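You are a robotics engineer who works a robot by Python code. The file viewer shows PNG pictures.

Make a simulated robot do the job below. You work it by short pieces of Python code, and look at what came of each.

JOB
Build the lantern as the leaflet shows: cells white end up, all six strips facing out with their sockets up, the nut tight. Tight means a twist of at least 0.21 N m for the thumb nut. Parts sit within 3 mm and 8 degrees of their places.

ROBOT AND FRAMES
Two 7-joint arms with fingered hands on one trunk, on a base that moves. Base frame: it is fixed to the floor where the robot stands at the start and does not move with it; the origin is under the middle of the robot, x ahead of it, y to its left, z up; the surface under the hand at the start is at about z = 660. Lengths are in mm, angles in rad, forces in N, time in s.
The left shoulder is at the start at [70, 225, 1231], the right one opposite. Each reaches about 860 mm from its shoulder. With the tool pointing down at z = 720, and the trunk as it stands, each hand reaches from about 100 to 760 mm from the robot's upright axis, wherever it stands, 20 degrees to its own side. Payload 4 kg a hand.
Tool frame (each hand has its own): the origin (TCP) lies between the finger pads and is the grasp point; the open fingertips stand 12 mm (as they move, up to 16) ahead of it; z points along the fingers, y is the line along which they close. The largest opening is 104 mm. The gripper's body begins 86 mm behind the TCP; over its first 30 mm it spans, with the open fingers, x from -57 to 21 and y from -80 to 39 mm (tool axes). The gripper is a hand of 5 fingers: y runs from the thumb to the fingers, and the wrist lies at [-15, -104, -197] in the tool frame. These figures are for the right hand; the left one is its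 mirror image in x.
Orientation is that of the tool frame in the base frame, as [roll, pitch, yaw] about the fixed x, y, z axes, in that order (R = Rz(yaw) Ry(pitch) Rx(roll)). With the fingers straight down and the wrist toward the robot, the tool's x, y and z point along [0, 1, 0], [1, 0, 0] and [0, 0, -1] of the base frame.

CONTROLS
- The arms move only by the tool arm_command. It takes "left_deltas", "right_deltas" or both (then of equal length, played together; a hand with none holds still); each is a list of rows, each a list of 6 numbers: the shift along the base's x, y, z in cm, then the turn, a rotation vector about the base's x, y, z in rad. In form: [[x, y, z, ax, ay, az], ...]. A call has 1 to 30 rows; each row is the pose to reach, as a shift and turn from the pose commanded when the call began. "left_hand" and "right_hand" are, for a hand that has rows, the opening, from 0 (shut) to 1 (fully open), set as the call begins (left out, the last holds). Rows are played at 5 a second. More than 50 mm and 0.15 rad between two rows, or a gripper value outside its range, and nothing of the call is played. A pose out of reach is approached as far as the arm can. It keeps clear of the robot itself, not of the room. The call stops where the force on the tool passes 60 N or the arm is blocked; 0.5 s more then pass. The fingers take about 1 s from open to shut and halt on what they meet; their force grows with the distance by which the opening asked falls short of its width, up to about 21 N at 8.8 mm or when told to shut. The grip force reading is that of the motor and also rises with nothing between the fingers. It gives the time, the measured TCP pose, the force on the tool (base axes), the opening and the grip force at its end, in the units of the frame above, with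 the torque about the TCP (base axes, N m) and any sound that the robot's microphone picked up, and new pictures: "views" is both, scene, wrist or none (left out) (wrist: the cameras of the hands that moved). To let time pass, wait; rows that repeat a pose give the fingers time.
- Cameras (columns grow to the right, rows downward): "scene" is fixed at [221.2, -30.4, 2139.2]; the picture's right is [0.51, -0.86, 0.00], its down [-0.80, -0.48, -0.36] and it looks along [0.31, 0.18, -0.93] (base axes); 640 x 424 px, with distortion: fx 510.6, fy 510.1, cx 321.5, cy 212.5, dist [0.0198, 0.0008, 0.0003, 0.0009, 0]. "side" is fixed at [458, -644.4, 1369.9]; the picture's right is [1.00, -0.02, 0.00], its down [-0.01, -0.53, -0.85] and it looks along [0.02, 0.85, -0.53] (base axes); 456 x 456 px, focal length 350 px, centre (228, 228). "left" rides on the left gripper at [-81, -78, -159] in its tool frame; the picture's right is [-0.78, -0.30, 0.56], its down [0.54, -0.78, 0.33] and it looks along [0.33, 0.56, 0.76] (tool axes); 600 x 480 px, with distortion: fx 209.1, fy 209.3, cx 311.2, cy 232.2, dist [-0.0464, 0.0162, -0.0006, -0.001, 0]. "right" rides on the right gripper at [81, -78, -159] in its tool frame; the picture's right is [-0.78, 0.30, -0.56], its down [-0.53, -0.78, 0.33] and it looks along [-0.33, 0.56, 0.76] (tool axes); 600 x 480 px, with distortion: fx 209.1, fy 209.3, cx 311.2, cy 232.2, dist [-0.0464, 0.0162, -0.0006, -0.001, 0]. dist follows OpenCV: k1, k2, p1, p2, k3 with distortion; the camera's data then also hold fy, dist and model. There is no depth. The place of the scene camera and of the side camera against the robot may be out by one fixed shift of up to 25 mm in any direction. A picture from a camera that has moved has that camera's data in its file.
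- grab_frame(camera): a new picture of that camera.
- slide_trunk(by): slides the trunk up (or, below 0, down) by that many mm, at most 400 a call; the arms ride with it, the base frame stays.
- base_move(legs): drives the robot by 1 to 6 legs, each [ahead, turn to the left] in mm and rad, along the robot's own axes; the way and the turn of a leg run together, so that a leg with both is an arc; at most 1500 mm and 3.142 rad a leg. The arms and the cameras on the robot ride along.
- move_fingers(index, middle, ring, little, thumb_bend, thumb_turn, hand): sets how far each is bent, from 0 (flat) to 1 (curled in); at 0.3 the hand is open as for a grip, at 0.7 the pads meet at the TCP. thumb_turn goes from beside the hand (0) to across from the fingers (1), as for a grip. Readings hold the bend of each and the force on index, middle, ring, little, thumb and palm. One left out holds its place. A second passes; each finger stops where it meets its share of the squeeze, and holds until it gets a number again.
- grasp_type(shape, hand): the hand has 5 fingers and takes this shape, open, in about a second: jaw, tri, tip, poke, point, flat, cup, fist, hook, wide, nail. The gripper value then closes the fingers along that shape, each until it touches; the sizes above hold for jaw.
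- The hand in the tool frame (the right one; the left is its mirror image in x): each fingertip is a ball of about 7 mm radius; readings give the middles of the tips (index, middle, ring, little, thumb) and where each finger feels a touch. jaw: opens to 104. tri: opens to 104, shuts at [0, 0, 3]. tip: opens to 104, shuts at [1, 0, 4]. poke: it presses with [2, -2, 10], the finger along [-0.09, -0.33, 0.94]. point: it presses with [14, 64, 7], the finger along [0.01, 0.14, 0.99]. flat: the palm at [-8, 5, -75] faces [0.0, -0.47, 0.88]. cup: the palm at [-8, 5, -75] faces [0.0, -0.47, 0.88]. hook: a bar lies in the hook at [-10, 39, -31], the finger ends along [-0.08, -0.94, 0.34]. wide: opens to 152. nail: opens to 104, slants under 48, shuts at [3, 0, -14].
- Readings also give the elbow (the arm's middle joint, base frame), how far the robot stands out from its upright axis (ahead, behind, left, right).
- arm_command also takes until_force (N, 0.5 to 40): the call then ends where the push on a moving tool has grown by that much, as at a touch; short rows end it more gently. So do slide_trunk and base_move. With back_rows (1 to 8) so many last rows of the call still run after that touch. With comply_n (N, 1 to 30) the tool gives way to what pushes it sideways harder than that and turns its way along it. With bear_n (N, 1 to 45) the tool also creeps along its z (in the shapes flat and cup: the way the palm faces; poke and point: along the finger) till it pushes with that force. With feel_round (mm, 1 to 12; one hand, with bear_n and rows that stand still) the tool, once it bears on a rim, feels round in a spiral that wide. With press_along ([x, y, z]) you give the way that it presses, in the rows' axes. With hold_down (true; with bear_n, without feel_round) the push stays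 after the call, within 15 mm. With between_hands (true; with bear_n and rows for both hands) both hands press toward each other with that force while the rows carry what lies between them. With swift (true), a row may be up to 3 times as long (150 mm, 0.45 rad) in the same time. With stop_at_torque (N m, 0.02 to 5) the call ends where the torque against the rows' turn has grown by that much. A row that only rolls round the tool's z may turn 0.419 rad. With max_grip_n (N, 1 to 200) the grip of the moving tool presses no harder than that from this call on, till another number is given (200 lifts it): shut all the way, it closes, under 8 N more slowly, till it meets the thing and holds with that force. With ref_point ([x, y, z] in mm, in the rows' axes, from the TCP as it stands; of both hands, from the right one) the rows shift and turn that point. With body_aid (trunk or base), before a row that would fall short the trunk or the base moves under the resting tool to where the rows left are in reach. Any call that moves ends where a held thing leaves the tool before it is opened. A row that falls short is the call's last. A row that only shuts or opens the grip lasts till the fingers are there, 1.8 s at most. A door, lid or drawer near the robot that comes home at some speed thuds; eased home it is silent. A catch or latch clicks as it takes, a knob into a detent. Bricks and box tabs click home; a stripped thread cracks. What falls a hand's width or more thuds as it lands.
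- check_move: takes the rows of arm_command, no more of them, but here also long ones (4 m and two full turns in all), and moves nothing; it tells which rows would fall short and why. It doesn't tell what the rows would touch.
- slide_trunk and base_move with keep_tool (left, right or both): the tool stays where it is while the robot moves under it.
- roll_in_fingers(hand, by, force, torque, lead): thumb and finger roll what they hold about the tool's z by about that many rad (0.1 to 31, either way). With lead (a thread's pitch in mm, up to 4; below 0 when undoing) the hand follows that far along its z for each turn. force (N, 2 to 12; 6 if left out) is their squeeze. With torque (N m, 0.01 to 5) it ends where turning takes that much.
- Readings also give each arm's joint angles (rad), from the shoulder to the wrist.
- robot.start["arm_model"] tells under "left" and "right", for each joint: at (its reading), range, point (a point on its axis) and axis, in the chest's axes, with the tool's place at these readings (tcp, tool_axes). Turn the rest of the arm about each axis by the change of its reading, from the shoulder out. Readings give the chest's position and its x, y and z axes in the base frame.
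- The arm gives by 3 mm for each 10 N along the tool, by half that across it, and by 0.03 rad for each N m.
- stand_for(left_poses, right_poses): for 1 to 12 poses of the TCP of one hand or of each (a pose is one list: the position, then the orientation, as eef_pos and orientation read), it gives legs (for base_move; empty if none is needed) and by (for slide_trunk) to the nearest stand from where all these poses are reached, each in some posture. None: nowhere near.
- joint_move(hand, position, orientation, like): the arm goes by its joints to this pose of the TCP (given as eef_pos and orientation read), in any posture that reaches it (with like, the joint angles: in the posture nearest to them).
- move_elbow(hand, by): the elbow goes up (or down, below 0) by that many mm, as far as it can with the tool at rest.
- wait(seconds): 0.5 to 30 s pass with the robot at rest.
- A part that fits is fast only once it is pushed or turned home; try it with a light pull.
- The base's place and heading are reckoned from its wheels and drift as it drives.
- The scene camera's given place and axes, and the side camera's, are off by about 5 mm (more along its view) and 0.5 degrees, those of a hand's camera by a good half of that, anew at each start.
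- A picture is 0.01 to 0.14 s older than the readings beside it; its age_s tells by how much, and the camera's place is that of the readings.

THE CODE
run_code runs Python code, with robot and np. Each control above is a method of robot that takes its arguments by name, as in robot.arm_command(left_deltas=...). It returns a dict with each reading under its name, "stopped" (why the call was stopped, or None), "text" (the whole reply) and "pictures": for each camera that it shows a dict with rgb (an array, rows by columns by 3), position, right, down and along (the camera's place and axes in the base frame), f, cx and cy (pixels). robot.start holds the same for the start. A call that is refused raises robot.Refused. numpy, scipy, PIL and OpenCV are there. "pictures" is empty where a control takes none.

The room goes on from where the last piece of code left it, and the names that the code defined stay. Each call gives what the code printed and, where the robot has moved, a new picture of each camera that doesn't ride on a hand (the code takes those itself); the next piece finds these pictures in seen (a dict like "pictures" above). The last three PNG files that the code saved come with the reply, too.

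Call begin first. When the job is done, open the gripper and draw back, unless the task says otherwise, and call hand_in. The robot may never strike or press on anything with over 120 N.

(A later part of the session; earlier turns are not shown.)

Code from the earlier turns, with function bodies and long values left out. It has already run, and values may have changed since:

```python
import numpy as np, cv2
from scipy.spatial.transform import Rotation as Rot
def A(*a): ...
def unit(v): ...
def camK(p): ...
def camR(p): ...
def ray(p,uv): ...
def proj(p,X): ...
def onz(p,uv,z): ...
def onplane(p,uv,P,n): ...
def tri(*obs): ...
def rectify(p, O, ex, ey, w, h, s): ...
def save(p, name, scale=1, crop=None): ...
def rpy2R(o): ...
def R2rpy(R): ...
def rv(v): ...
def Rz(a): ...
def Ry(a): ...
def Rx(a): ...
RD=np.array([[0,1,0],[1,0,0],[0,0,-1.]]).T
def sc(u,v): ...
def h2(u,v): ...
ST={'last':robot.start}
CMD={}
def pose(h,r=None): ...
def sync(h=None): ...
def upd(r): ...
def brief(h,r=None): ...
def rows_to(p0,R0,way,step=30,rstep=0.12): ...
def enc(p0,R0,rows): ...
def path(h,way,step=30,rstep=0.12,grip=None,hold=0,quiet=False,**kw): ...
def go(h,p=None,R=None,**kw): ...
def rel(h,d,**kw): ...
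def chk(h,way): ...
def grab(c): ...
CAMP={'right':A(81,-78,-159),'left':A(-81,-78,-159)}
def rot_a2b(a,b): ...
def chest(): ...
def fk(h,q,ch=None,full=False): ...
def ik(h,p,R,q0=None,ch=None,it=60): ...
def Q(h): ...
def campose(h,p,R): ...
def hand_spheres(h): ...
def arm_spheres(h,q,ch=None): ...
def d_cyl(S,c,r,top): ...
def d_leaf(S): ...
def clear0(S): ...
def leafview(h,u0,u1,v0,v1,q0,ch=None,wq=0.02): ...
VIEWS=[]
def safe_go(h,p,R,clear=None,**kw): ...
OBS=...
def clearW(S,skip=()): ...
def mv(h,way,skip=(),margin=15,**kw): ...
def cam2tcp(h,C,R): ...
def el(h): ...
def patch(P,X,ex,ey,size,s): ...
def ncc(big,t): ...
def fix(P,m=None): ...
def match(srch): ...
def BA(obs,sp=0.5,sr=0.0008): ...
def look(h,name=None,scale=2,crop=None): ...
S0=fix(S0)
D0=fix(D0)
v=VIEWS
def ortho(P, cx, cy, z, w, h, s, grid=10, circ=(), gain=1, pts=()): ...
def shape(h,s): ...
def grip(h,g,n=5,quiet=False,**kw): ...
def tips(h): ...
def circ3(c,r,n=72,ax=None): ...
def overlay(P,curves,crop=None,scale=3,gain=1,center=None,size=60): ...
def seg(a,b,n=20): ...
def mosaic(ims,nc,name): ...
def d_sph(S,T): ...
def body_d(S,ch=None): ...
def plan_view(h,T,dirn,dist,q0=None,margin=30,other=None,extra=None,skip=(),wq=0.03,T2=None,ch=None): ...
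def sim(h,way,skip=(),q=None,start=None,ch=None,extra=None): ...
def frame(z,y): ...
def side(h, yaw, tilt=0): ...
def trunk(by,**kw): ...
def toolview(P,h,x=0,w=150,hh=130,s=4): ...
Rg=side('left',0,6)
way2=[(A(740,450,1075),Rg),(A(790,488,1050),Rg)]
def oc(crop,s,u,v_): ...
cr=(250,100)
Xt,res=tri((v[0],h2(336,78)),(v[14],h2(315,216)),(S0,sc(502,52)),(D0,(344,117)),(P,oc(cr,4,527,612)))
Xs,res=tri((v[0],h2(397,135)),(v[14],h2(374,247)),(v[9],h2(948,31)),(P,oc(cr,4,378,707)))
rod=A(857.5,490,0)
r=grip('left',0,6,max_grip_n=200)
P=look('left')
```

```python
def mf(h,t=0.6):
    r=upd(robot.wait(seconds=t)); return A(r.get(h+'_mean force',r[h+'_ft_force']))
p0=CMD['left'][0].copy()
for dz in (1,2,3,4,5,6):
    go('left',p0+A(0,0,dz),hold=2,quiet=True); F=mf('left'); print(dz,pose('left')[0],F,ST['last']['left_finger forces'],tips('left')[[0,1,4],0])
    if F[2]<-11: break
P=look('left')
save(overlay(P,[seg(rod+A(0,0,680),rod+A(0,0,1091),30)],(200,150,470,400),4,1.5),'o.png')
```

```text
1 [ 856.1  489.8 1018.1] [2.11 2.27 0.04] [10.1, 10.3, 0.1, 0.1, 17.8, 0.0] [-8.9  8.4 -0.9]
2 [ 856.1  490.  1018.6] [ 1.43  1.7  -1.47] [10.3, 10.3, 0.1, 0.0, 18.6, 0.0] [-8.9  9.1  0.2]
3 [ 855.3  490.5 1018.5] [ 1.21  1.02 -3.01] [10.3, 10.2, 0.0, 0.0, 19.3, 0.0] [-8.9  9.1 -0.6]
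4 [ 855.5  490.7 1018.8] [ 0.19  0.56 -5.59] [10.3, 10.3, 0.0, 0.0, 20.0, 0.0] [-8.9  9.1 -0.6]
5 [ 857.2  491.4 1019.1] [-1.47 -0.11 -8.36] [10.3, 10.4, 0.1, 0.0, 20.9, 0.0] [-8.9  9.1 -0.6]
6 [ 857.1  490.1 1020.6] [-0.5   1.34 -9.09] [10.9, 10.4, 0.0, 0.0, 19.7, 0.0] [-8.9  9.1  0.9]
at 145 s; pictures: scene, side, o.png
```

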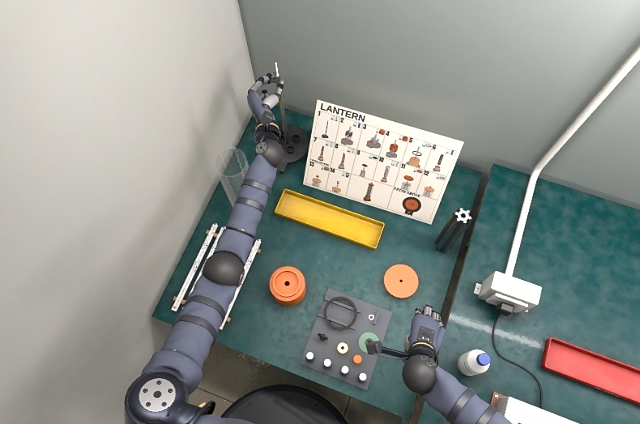

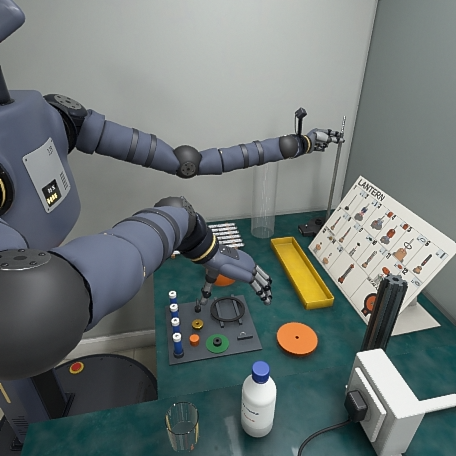

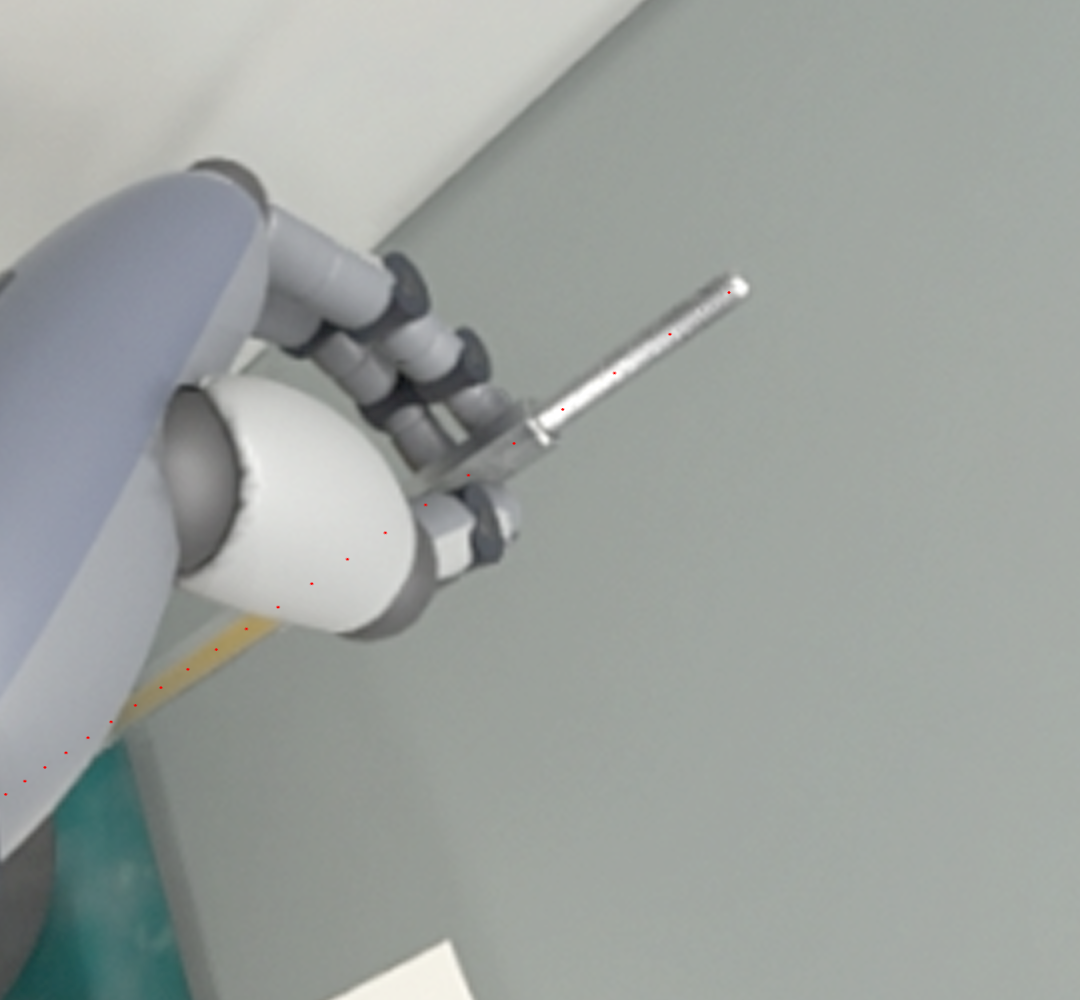

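```python
for dz in range(7,20):
    go('left',p0+A(0,0,dz),hold=2,quiet=True); F=mf('left'); print(dz,pose('left')[0],F,ST['last']['left_finger forces'],tips('left')[[0,1,4],0])
    if F[2]<-24: break
P=look('left')
save(overlay(P,[seg(rod+A(0,0,680),rod+A(0,0,1091),30)],(200,150,470,400),3,1.5),'o.png')
Dn=look('side'); mosaic([overlay(D0,[],(285,105,365,250),6),overlay(Dn,[],(285,105,365,250),6)],2,'d.png')
```

```text
7 [ 858.3  489.3 1019.6] [  0.83   0.25 -11.4 ] [10.4, 9.7, 0.1, 0.0, 19.9, 0.1] [-8.3  9.1  0.9]
8 [ 858.   489.4 1019.6] [  0.65  -0.22 -13.04] [10.1, 10.3, 0.0, 0.1, 20.1, 0.0] [-8.3  8.1  1. ]
9 [ 858.2  491.2 1019.9] [ -0.06  -0.66 -15.2 ] [10.1, 9.8, 0.0, 0.0, 20.1, 0.0] [-8.3  8.4  0.7]
10 [ 858.   491.2 1019.8] [ -0.4   -0.37 -15.92] [10.4, 10.2, 0.0, 0.1, 20.4, 0.0] [-8.3  8.4 -0.2]
11 [ 857.9  490.8 1020.8] [ -0.16   0.01 -16.52] [10.5, 10.1, 0.0, 0.1, 20.4, 0.0] [-8.3  8.  -0.2]
12 [ 857.6  491.5 1022.1] [  0.21   0.4  -15.95] [10.8, 9.8, 0.0, 0.0, 20.4, 0.1] [-8.3  8.  -0.1]
13 [ 857.6  491.5 1022.2] [  0.24   0.32 -16.69] [10.6, 9.7, 0.1, 0.0, 20.3, 0.0] [-8.3  8.  -0.1]
14 [ 858.7  490.5 1024.1] [ -0.02   0.11 -17.02] [10.7, 9.7, 0.0, 0.0, 20.1, 0.1] [-8.3  8.  -0.1]
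15 [ 857.6  491.8 1025.6] [  0.18   0.18 -16.55] [10.6, 9.6, 0.1, 0.1, 20.3, 0.1] [-8.3  8.  -0.1]
16 [ 857.7  490.5 1024.4] [ -0.09   0.17 -16.41] [11.0, 9.1, 0.0, 0.0, 20.0, 0.0] [-8.7  9.9 -1. ]
17 [ 858.6  491.1 1027.8] [  0.12  -0.46 -16.74] [11.5, 8.6, 0.0, 0.1, 20.0, 0.0] [-8.7  9.9 -1. ]
18 [ 858.6  491.1 1027.8] [  0.08  -0.3  -16.47] [11.5, 8.5, 0.0, 0.0, 19.8, 0.1] [-8.7  9.9 -0.1]
19 [ 858.9  491.8 1028.7] [ -0.13  -0.04 -16.63] [9.8, 8.8, 0.0, 0.0, 18.6, 0.0] [-7.5  9.   0.8]
at 163 s; pictures: scene, side, o.png, d.png
```

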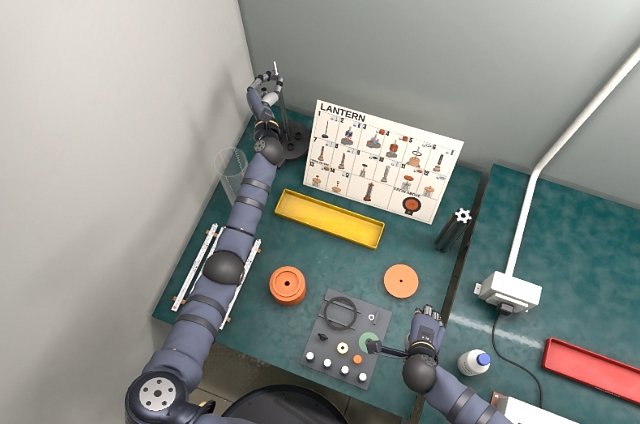

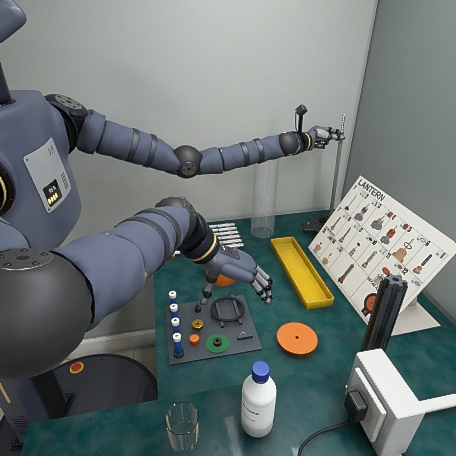

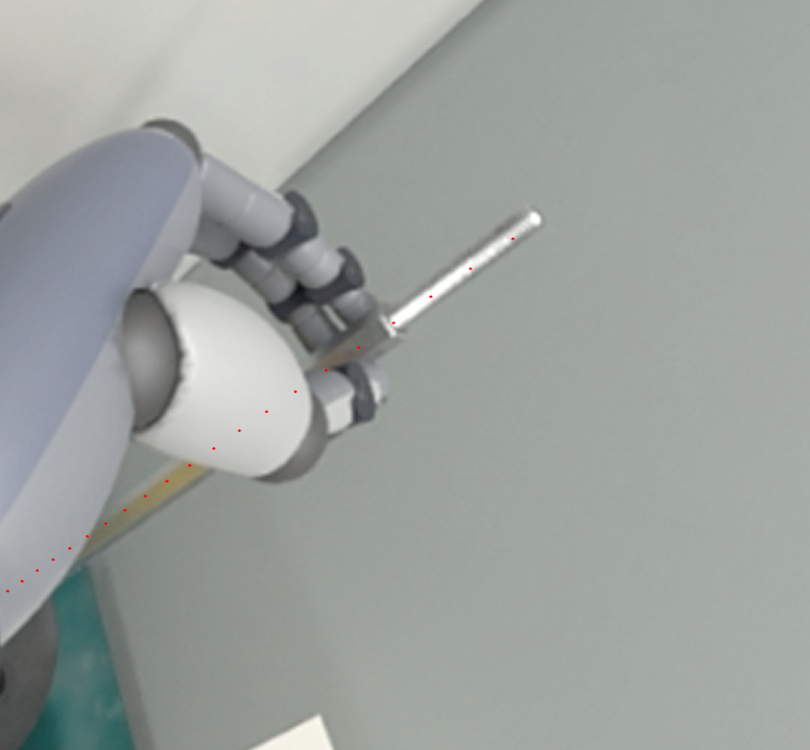

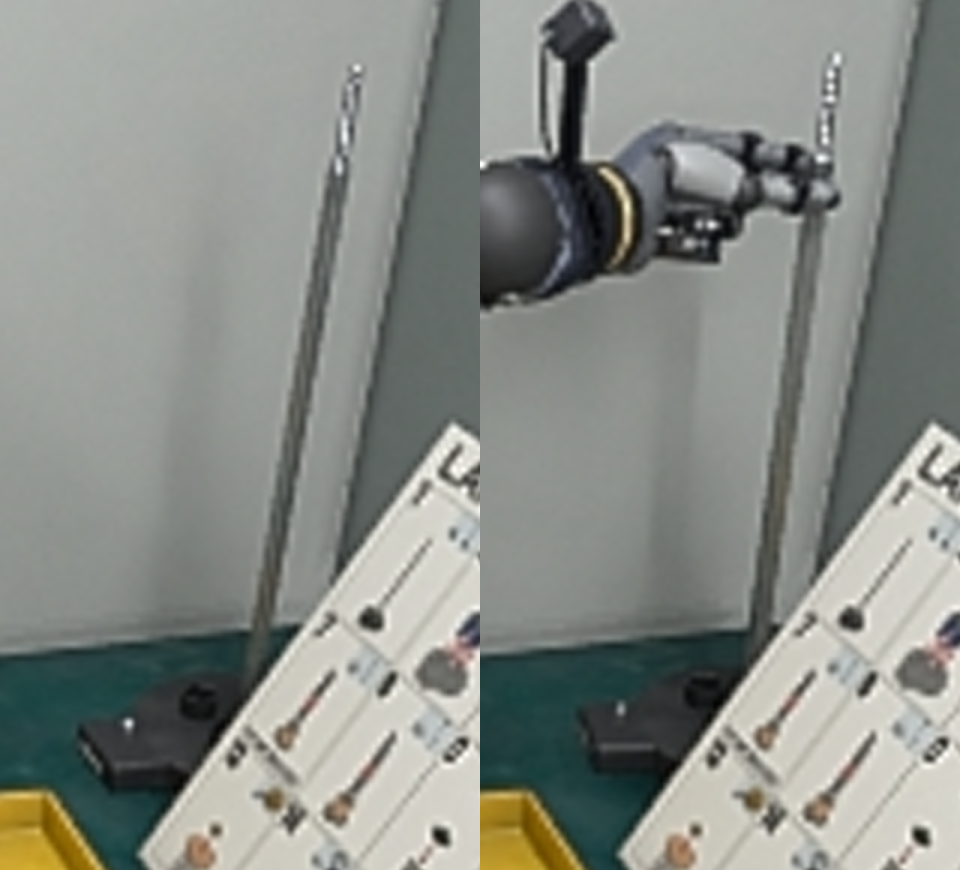

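```python
def shift(Pa,Pb,c,hs=10,sr=8):
    x,y=int(c[0]),int(c[1]); f=lambda P,n:cv2.resize(P['rgb'][y-n:y+n,x-n:x+n].astype(np.float32),None,fx=4,fy=4,interpolation=cv2.INTER_CUBIC)
    m=ncc(f(Pb,hs+sr),f(Pa,hs)); return None if m is None else np.round([m[0]/4,m[1]/4,m[2]],2)
Pa=P
F=mf('left',10); Pb=look('left'); print(F,shift(Pa,Pb,(376,224)),ST['last'].get('left_touch'))
def base_pts(c,zb,tab):
    t=np.linspace(0,2*np.pi,36,endpoint=False); d=A(np.cos(np.radians(tab)),np.sin(np.radians(tab))); n=A(-d[1],d[0])
    xy=np.r_[np.c_[np.cos(t),np.sin(t)]*72,[d*a+n*b for a in (70,88,108) for b in (-32,0,32)]]+A(c)[:2]
    return np.r_[np.c_[xy,np.full(len(xy),zb),np.zeros(len(xy))],np.c_[xy,np.full(len(xy),zb+20),np.zeros(len(xy))]]
# x,y,lift,yaw
CP=[(857,490,10,0),(850,495,60,0),(830,490,130,5),(780,465,140,20),(735,400,140,25),(690,320,130,15),(640,240,115,-20),(600,190,105,-60),(592,172,100,-75)]
q=Q('left'); st=CMD['left']
for a,b in zip(CP[:-1],CP[1:]):
    m=min(clearW(base_pts(c[:2],660+c[2],180+c[3]),skip=('rod','base','table')) for c in np.linspace(a,b,8))
    w=(A(b[0]-2,b[1],1027+b[2]),side('left',b[3],6))
    s=sim('left',[w],skip=('rod',),q=q,start=st); q=s[2]; st=w
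    print(b,round(m[0]),m[1],s)
```

```text
[ -0.04   0.01 -16.69] [-1.51  2.31  0.98] [[-8.2, 6.4, 4.2], [11.3, 6.3, 4.5], None, None, [1.2, -6.2, 2.8]]
(850, 495, 60, 0) 30 leaf ((60.9, 'tube'), 0.0001, array([ 1.061,  0.274,  0.061,  0.823, -0.728, -0.574,  2.267]))
(830, 490, 130, 5) 36 leaf ((78.5, 'lwall'), 0.0001, array([ 1.112,  0.247,  0.057,  0.972, -0.713, -0.785,  2.164]))
(780, 465, 140, 20) 18 tube ((89.6, 'lwall'), 0.0001, array([ 1.057,  0.142,  0.018,  1.143, -1.003, -1.105,  2.297]))
(735, 400, 140, 25) 17 tube ((119.8, 'lwall'), 0.0, array([ 0.968,  0.026, -0.049,  1.347, -1.137, -1.317,  2.275]))
(690, 320, 130, 15) 26 leaf ((146.3, 'housing'), 0.0, array([ 0.788, -0.061, -0.12 ,  1.69 , -1.067, -1.35 ,  2.104]))
(640, 240, 115, -20) 42 housing ((131.6, 'cells'), 0.0, array([ 0.553,  0.032, -0.078,  2.136, -0.361, -1.246,  1.729]))
(600, 190, 105, -60) 33 housing ((138.4, 'housing'), 0.0, array([ 0.479,  0.344,  0.075,  2.129,  0.717, -1.108,  1.406]))
(592, 172, 100, -75) 33 housing ((119.8, 'lwall'), 0.0, array([ 0.512,  0.421,  0.068,  1.995,  1.104, -1.079,  1.184]))
at 173 s; pictures: scene, side
```

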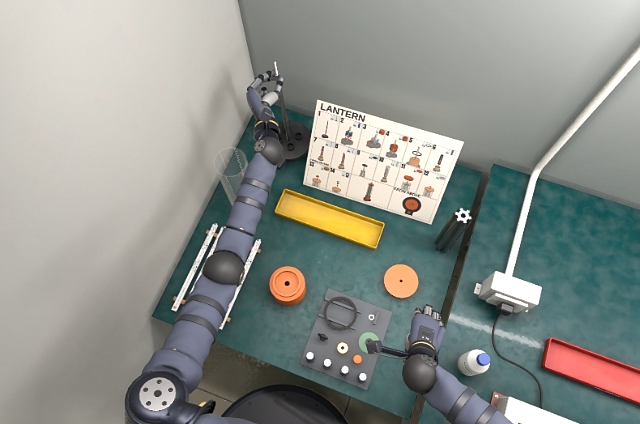

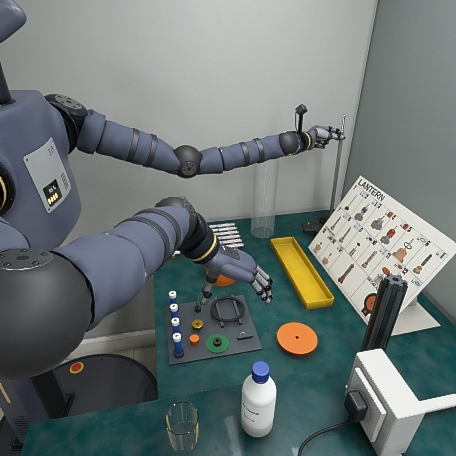

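```python
def tooldat(P):
    # the picture with its camera in the tool frame
    h=P['h']; s=1 if h=='right' else -1
    Rn=camR(dict(right=A(-.7765,.2955*s,-.5565*s),down=A(-.534*s,-.777,.333),along=A(-.334*s,.556,.761)))
    o=dict(P); o['raw']=(CAMP[h],Rn); return fix(o)
Pb=look('left')
go('left',p0+A(2,1,1),step=3,hold=2)
Tb=tooldat(Pb)
save(overlay(Tb,[seg((-80,0,3.5),(200,0,3.5),57),seg((0,0,-10),(0,0,20),4)],(290,200,410,300),9,1.3),'o.png')
```

```text
L t=174 p [859.8, 490.8, 1027.2] F [5.4, 1.9, 2.2] T [0.1, 0.01, -0.02] gap 5.9 grip 21.5 ff [11.0, 9.5, 0.1, 0.1, 18.6, 0.0]
at 174 s; pictures: scene, side, o.png
```

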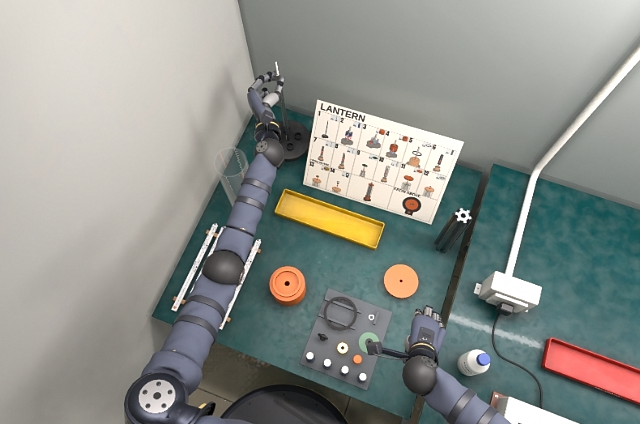

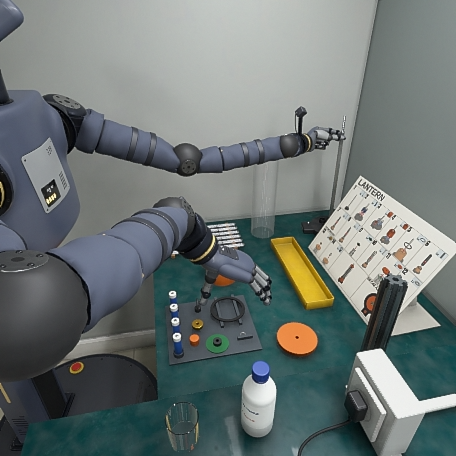

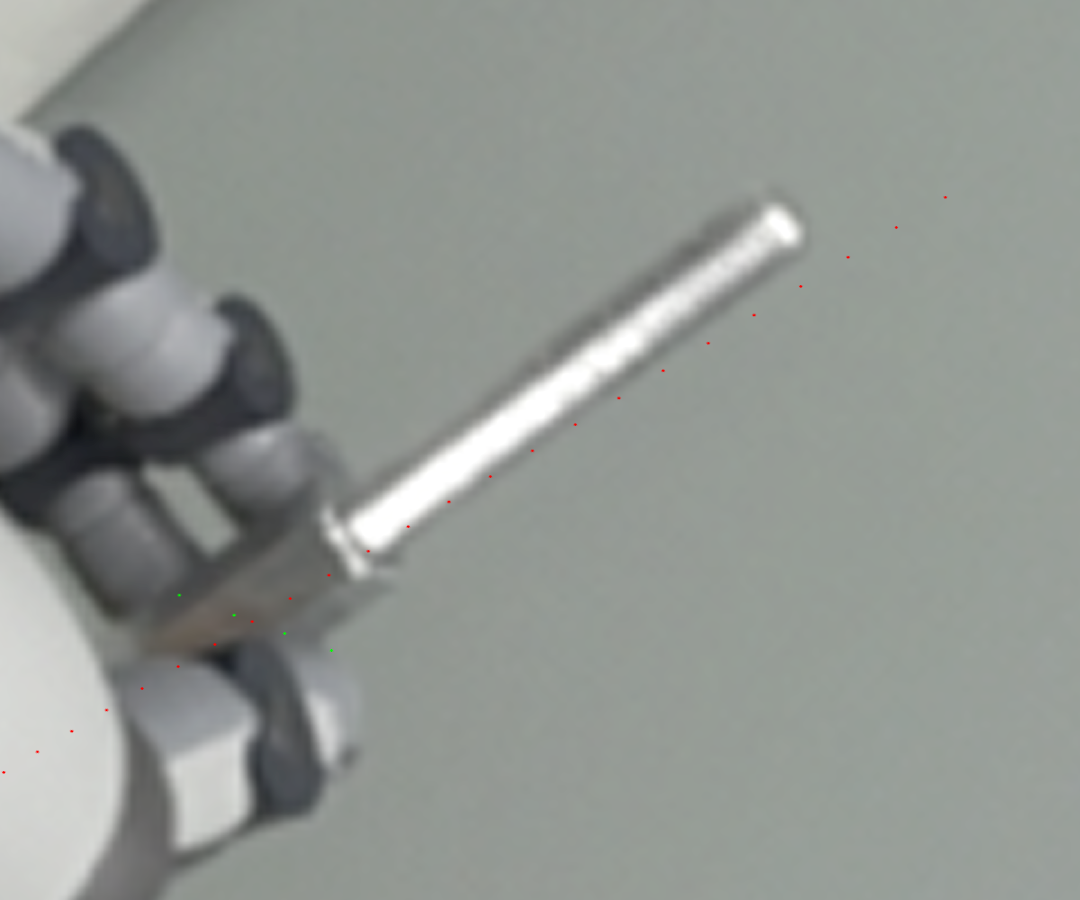

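```python
rel('left',(2.5,1,0),hold=2)
grip('left',0.35,6)
sync('left')
print(CMD['left'][0], np.degrees(Rot.from_matrix(CMD['left'][1]@Rg.T).as_rotvec()))
P=look('left'); Dn=look('side'); Sn=look('scene')
rod=A(860,491,0)
cv=[seg(rod+A(0,0,680),rod+A(0,0,1091),30),circ3(rod+A(0,0,678),70,36)]
mosaic([overlay(P,cv,(290,200,410,300),7),overlay(Dn,cv,(285,105,365,250),5),overlay(Sn,cv,(245,55,325,180),6)],3,'o.png')
print(sim('left',[(A(856,491,1000),Rg)],skip=('rod',)))
```

```text
L t=175 p [862.7, 491.5, 1025.4] F [4.7, 2.0, 0.9] T [0.04, 0.0, 0.0] gap 5.9 grip 21.4 ff [11.3, 9.5, 0.1, 0.0, 19.2, 0.0]  
L t=178 p [861.5, 491.8, 1026.9] F [0.1, -0.1, -0.2] T [-0.02, -0.01, -0.01] gap 36.2 grip 0.0 ff [0.0, 0.1, 0.0, 0.0, 0.1, 0.0]  
[ 861.5  491.8 1026.9] [ 0.458 -0.244 -0.196]
((25.5, 'tube'), 0.001, array([ 1.058,  0.272, -0.004,  0.54 , -1.141, -0.436,  2.794]))
at 178 s; pictures: scene, side
```

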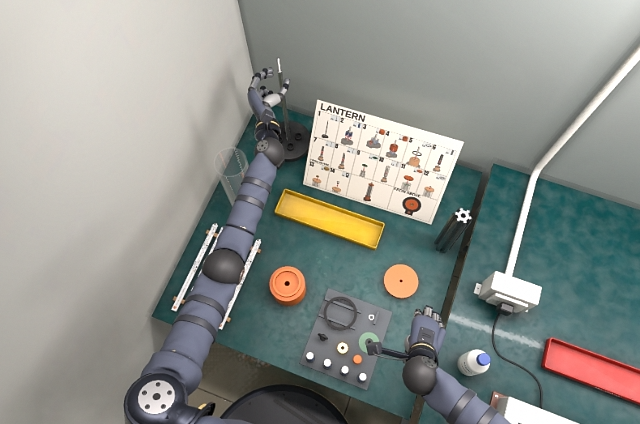

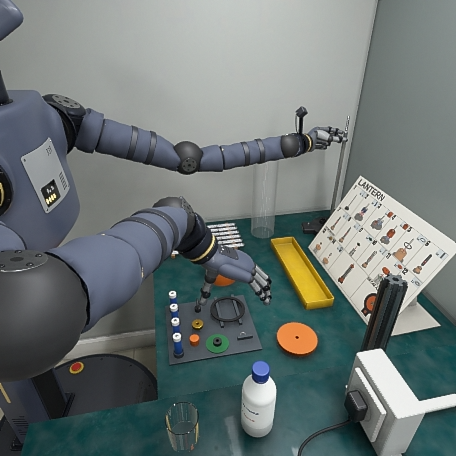

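```python
for W in VIEWS[-9:]:
    if 'tcp' in W: print(W['id'],W['h'],W['tcp'][0], W['raw'][0]-W['tcp'][1]@CAMP[W['h']])
print(ST['r']['text'][:400])
rod=A(868,490,0)
cv=[seg(rod+A(0,0,680),rod+A(0,0,1091),30),circ3(rod+A(0,0,678),70,36)]
mosaic([overlay(P,cv,(290,200,410,320),5),overlay(Dn,cv,(285,105,365,250),5),overlay(Sn,cv,(245,50,325,180),6)],3,'o2.png')
```

```text
26 left [ 856.   489.4 1018.1] [ 854.854  488.414 1017.891]
27 left [ 857.1  490.1 1020.6] [ 857.972  491.111 1018.467]
28 left [ 858.9  491.8 1028.7] [ 859.203  491.376 1029.051]
30 left [ 858.5  492.4 1030.2] [ 857.757  491.579 1029.547]
31 left [ 858.5  492.4 1030.2] [ 857.757  491.579 1029.547]
32 left [ 861.5  491.8 1026.9] [ 860.34   491.059 1025.986]
clock: 178.1
left_eef_pos: [861.5, 491.8, 1026.9]
left_orientation: [3.062, 1.47, 3.059]
left_ft_force: [0.1, -0.1, -0.2]
left_mean force: [0.43, 0.26, -1.12]
left_wrist_torque: [-0.02, -0.01, -0.01]
left_finger_gap: 36.2
left_finger_force: 0.0
left_shape: tri
left_bend: [0.56, 0.56, 0.95, 0.96, 0.56, 1.0]
left_finger forces: [0.0, 0.1, 0.0, 0.0, 0.1, 0.0]
left_fingertips: [[-7.4, 25.0, 4.2], [8.7
at 178 s; pictures: o2.png
```

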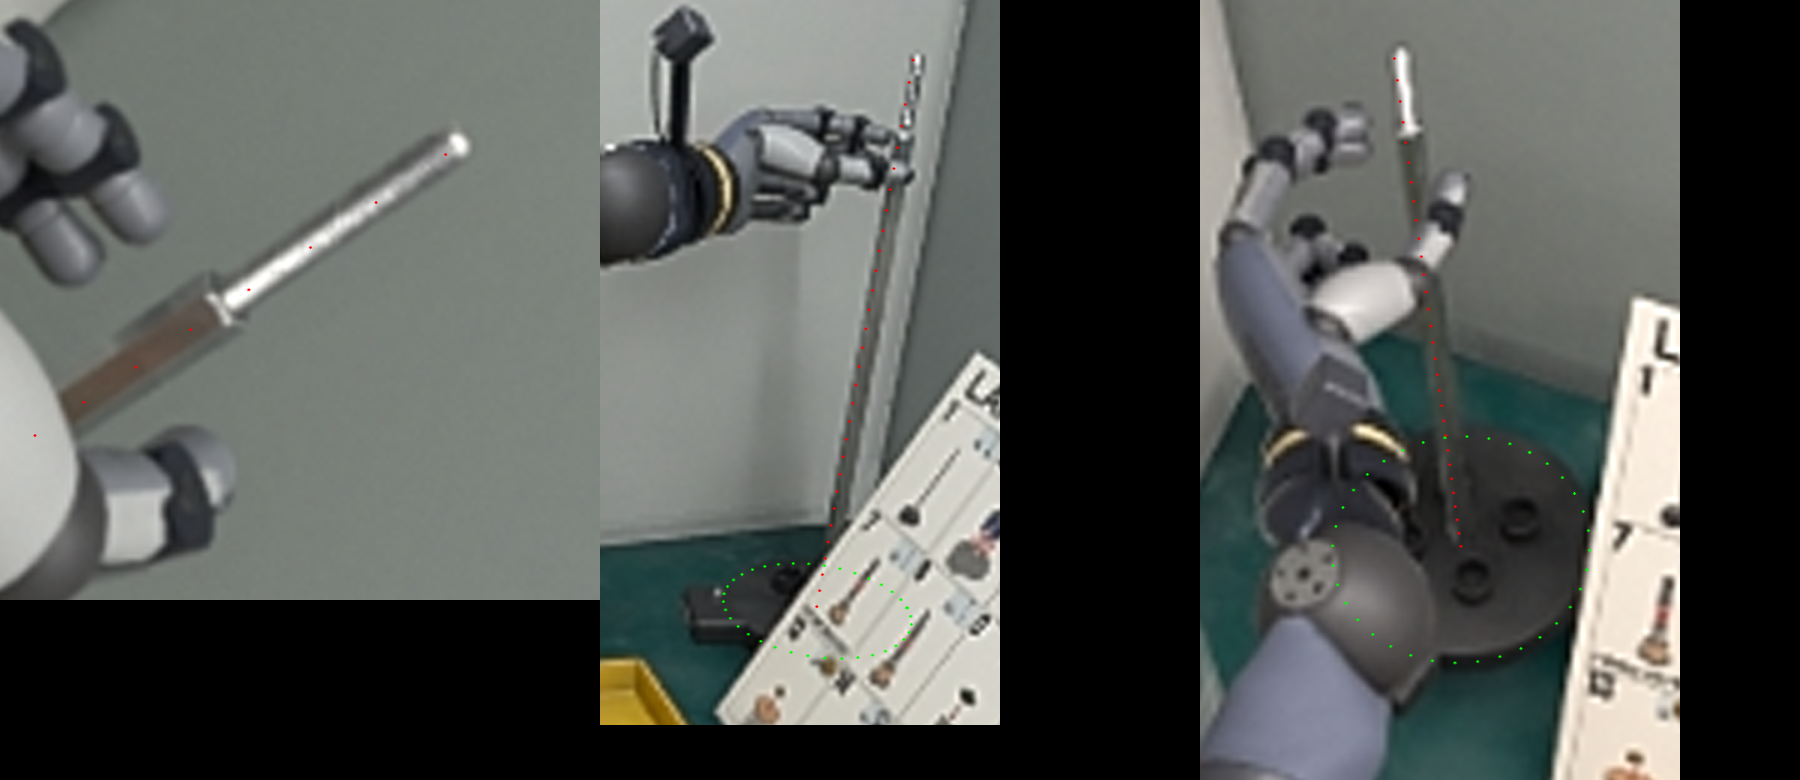

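```python
rod=A(869.5,490,0); OBS['rod']=((869.5,490),7,1092); OBS['base']=((869.5,490),72,700)
trunk(-25); el('left')
print(pose('left')[0])
mv('left',(A(865.5,490,1002),Rg),skip=('rod',),step=3,hold=3); el('left')
r=grip('left',0,10,max_grip_n=6); print(tips('left')[[0,1,4]].tolist())
r=grip('left',0,6,max_grip_n=200); print(r['left_touch'])
Pa=look('left')
save(overlay(tooldat(Pa),[seg((-80,0,3.5),(200,0,3.5),57),seg((0,0,-10),(0,0,20),4)],(290,190,420,300),7,1.3),'o.png')
```

```text
trunk [0.6, 1.0, 1127.4] None
  q [ 1.094  0.269  0.01   0.55  -1.082 -0.442  2.697] elbow [361.8, 313.7, 999.3] out [877.0, 270.0, 553.0, 527.0] chest z 1127.4 clear (np.float64(27.11899282286494), 'tube')
[ 860.8  490.5 1001.6]
L t=180 p [866.1, 491.5, 1002.4] F [0.4, 0.1, 0.6] T [0.02, -0.01, 0.0] gap 36.2 grip 0.1 ff [0.0, 0.0, 0.0, 0.0, 0.1, 0.1]  
  q [ 1.129  0.269 -0.002  0.492 -1.114 -0.435  2.737] elbow [367.1, 312.0, 1008.1] out [882.0, 270.0, 552.0, 527.0] chest z 1125.6 clear (np.float64(29.491093485613746), 'tube')
L t=184 p [866.1, 491.7, 1002.2] F [-0.3, 0.9, -0.6] T [0.02, -0.01, -0.01] gap 9.7 grip 6.3 ff [2.7, 2.2, 0.0, 0.1, 4.1, 0.0]  
[[-9.1, 12.8, 3.6], [8.6, 13.5, 4.4], [-0.9, -9.8, 2.9]]
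L t=185 p [866.0, 491.6, 1002.5] F [-0.8, 0.6, 0.6] T [-0.04, 0.05, 0.02] gap 8.8 grip 21.5 ff [9.7, 8.3, 0.0, 0.0, 17.2, 0.0]  
[[-7.9, 7.6, 3.0], [9.6, 8.0, 5.2], None, None, [0.0, -3.6, 4.4]]
at 185 s; pictures: scene, side, o.png
```

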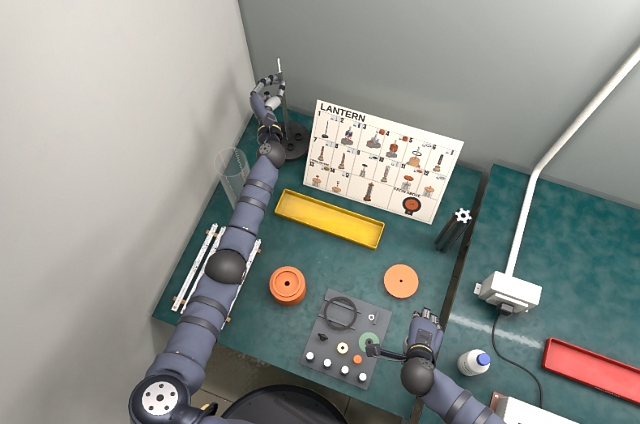

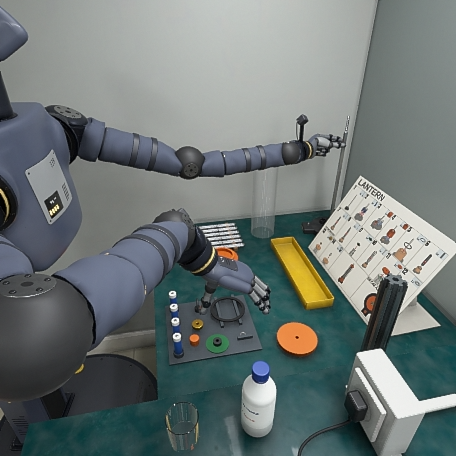

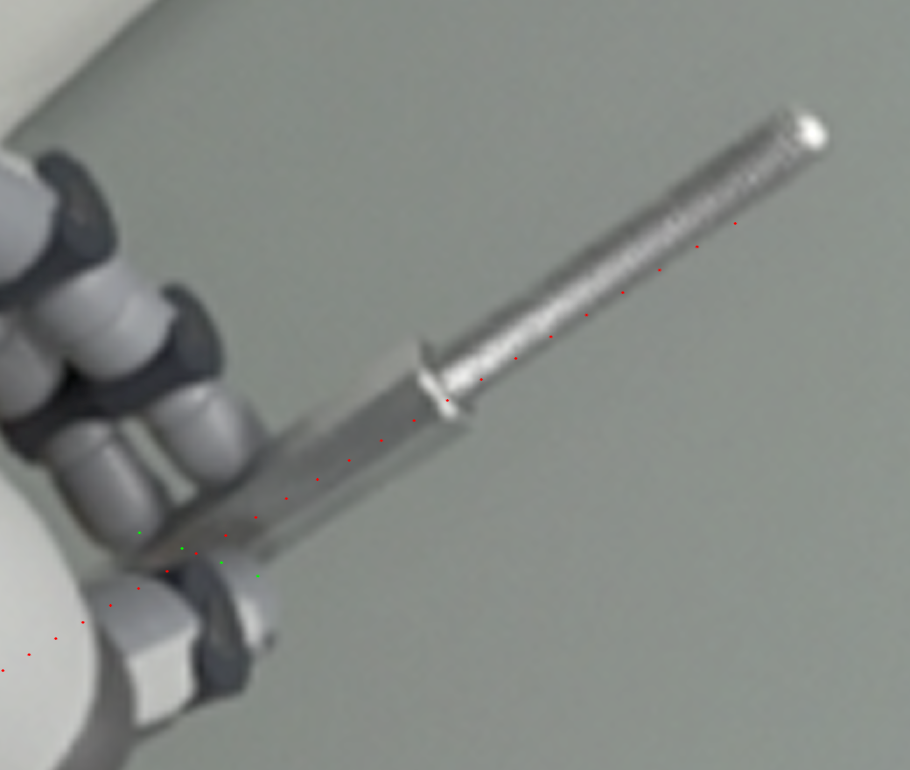

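```python
from scipy.interpolate import PchipInterpolator
def smooth(h,way,n):
    p0,R0=CMD[h]; W=[(p0,R0)]+list(way)
    V=np.array([np.r_[p,Rot.from_matrix(R@R0.T).as_rotvec()*200] for p,R in W])
    s=np.r_[0,np.cumsum(np.linalg.norm(np.diff(V,axis=0),axis=1))]; f=PchipInterpolator(s/s[-1],V)
    t=np.arange(1,n+1)/n; t=t-np.sin(2*np.pi*t)/(2*np.pi)*0.9
    return [(x[:3],rv(x[3:]/200)@R0) for x in f(t)]
def glide(h,way,n,**kw):
    if isinstance(way,tuple): way=[way]
    way=[(CMD[h][0] if p is None else A(p),CMD[h][1] if R is None else R) for p,R in way]
    return path(h,smooth(h,way,n),step=49,rstep=0.149,**kw)
sync('left')
glide('left',(A(862,492,1035),Rg),8)
Pb=look('left'); print(shift(Pa,Pb,(353,244)),ST['last'].get('left_touch'))
F=mf('left',2); Pc=look('left'); print(F,shift(Pa,Pc,(353,244)),pose('left')[0])
Dn=look('side'); mosaic([overlay(Pc,[],(290,190,420,300),6),overlay(Dn,[],(285,105,365,250),5)],2,'o1.png')
```

```text
L t=187 p [861.7, 493.1, 1035.8] F [-3.9, -0.7, -1.7] T [0.02, -0.01, -0.03] gap 4.5 grip 4.9 ff [0.0, 2.9, 0.1, 0.0, 2.5, 0.0]  
None [None, [4.0, 3.9, 10.2], None, None, [-0.5, -3.9, 9.0]]
[-3.42  0.15 -1.3 ] [7.87 1.79 0.34] [ 861.7  493.  1035.8]
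at 189 s; pictures: scene, side, o1.png
```

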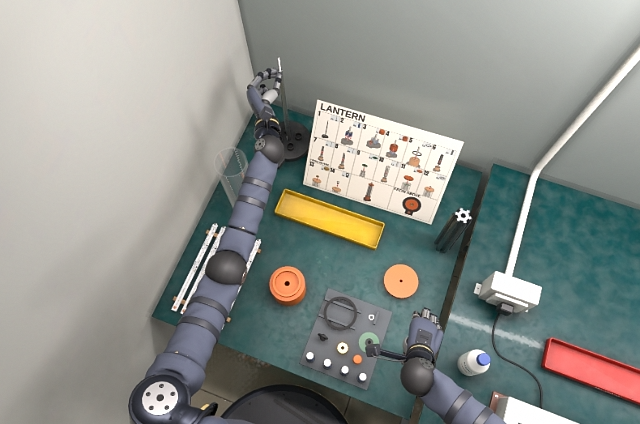

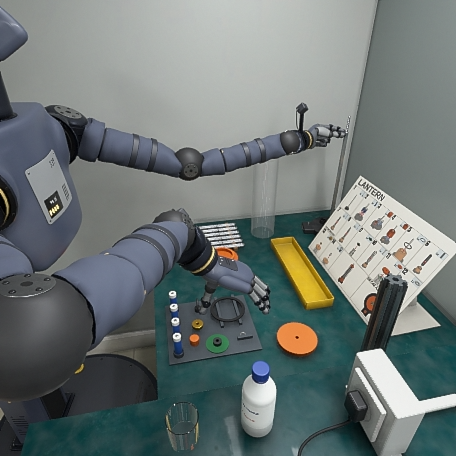

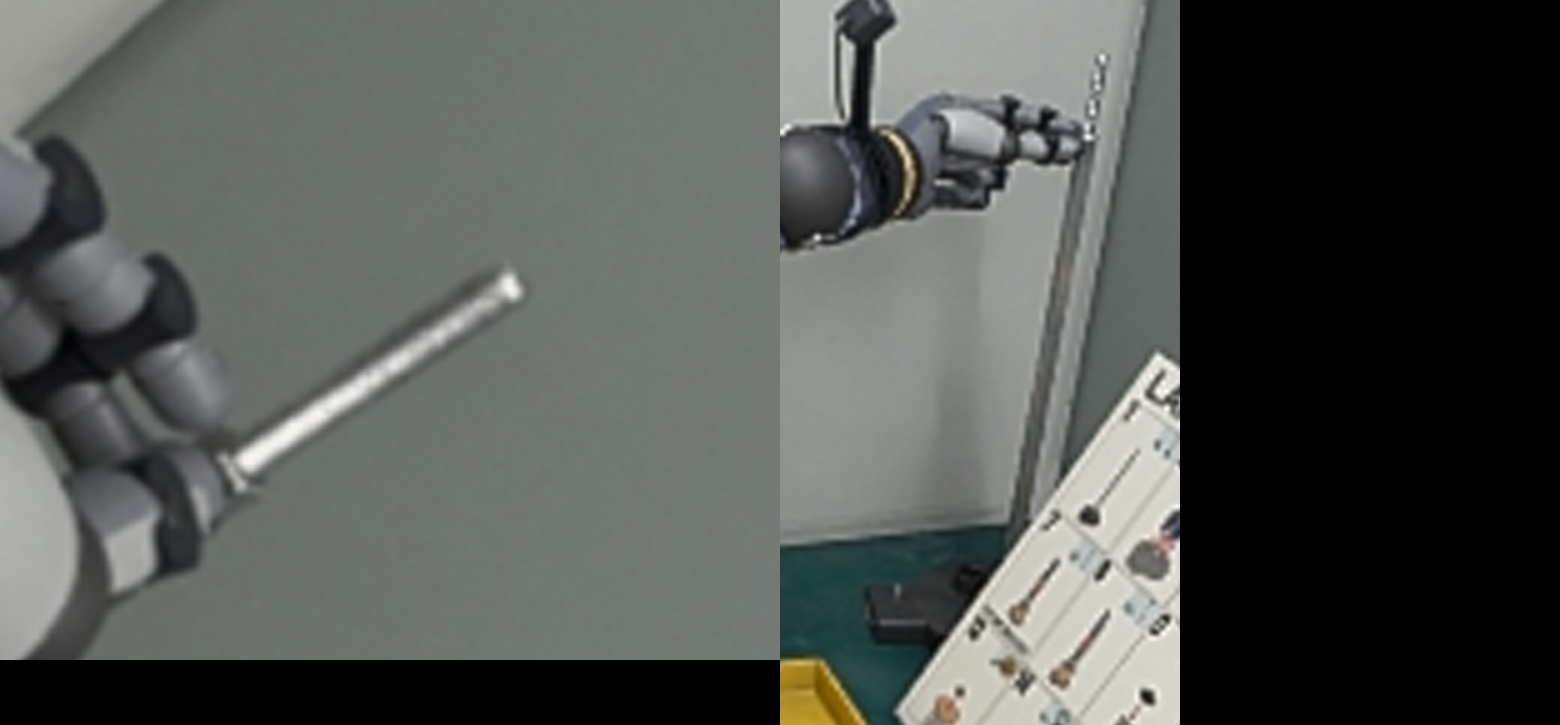

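```python
grip('left',0.35,6); sync('left')
P=look('left'); Dn=look('side'); Sn=look('scene')
cv=[seg(rod+A(0,0,680),rod+A(0,0,1091),30),circ3(rod+A(0,0,678),70,36)]
mosaic([overlay(P,cv,(290,200,410,320),5),overlay(Dn,cv,(285,105,365,250),5),overlay(Sn,cv,(245,50,325,180),6)],3,'o2.png')
```

```text
L t=191 p [862.3, 492.1, 1033.4] F [-0.5, -0.2, 1.1] T [-0.02, 0.05, -0.02] gap 33.2 grip 0.1 ff [0.0, 0.1, 0.0, 0.0, 0.1, 0.0]
at 191 s; pictures: scene, side, o2.png
```

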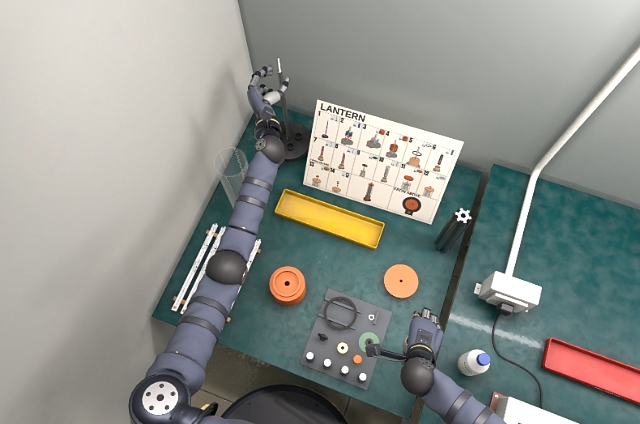

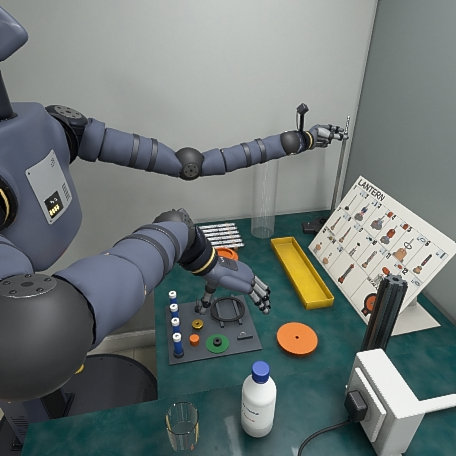

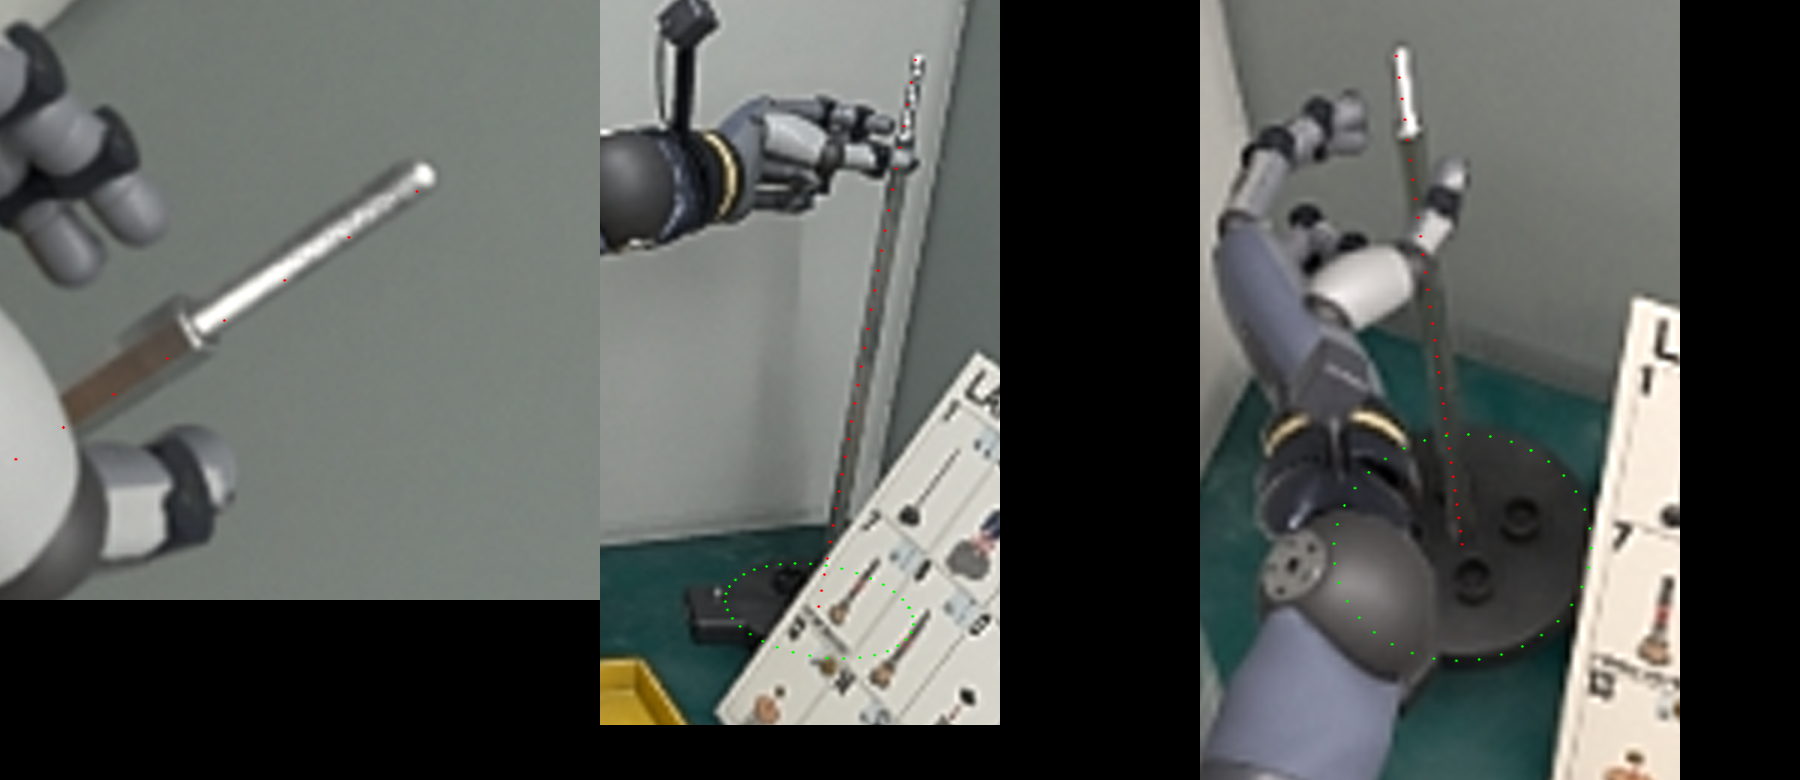

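```python
mv('left',(A(868,492,1003),Rg),skip=('rod',),step=6,hold=3)
grip('left',0,10,max_grip_n=8); print(ST['last'].get('left_touch'))
sync('left')
for i in range(5):
    rel('left',(0,0,4),step=1.0); print('   ',ST['last'].get('left_touch'))
grip('left',0.35,6); sync('left')
```

```text
L t=193 p [867.1, 492.2, 1002.9] F [-0.2, 0.0, 0.6] T [-0.02, 0.01, -0.01] gap 33.2 grip 0.1 ff [0.0, 0.0, 0.1, 0.1, 0.0, 0.1]  
L t=196 p [866.7, 492.3, 1003.5] F [1.0, 2.4, 0.6] T [-0.03, 0.0, 0.01] gap 5.4 grip 8.3 ff [6.5, 3.0, 0.0, 0.0, 7.3, 0.1]  
[[-9.9, 4.9, 5.2], [8.9, 5.1, 4.3], None, None, [-0.9, -6.8, 3.4]]
L t=197 p [867.8, 491.7, 1004.7] F [-1.3, 2.3, -4.2] T [-0.08, 0.03, 0.05] gap 5.3 grip 8.0 ff [6.7, 3.1, 0.1, 0.1, 8.1, 0.1]  
    [[-10.0, 4.2, 5.6], [8.6, 4.9, 4.4], None, None, [0.1, -6.7, 1.8]]
L t=199 p [868.2, 492.6, 1006.6] F [-1.0, 0.9, -8.1] T [-0.06, 0.03, -0.01] gap 5.9 grip 8.0 ff [6.4, 3.0, 0.0, 0.0, 8.1, 0.0]  
    [[-8.4, 4.2, 3.7], [8.7, 4.0, 4.6], None, None, [2.5, -8.9, 2.8]]
L t=200 p [868.5, 492.5, 1013.1] F [-0.8, 1.5, -8.9] T [0.01, 0.03, -0.03] gap 5.8 grip 8.4 ff [6.4, 3.0, 0.0, 0.0, 7.8, 0.0]  
    [[-8.6, 3.9, 5.2], [8.6, 3.9, 4.5], None, None, [0.8, -8.4, 2.5]]
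L t=201 p [867.6, 492.3, 1016.0] F [1.3, 1.9, -9.1] T [-0.03, 0.02, -0.01] gap 5.8 grip 7.8 ff [6.3, 2.8, 0.0, 0.0, 7.8, 0.0]  
    [[-9.1, 3.9, 5.2], [8.6, 3.9, 4.0], None, None, [0.3, -8.4, 3.7]]
L t=202 p [867.8, 492.5, 1021.1] F [-0.5, 1.5, -8.1] T [0.02, 0.06, -0.02] gap 5.8 grip 7.5 ff [6.3, 3.0, 0.0, 0.0, 7.6, 0.0]  
    [[-8.9, 3.2, 5.1], [9.3, 4.1, 5.0], None, None, [-1.5, -8.0, 3.2]]
L t=204 p [867.4, 490.4, 1023.7] F [-0.4, -0.2, 1.1] T [0.03, 0.03, 0.0] gap 36.8 grip 0.2 ff [0.1, 0.1, 0.0, 0.0, 0.0, 0.1]
at 204 s; pictures: scene, side
```

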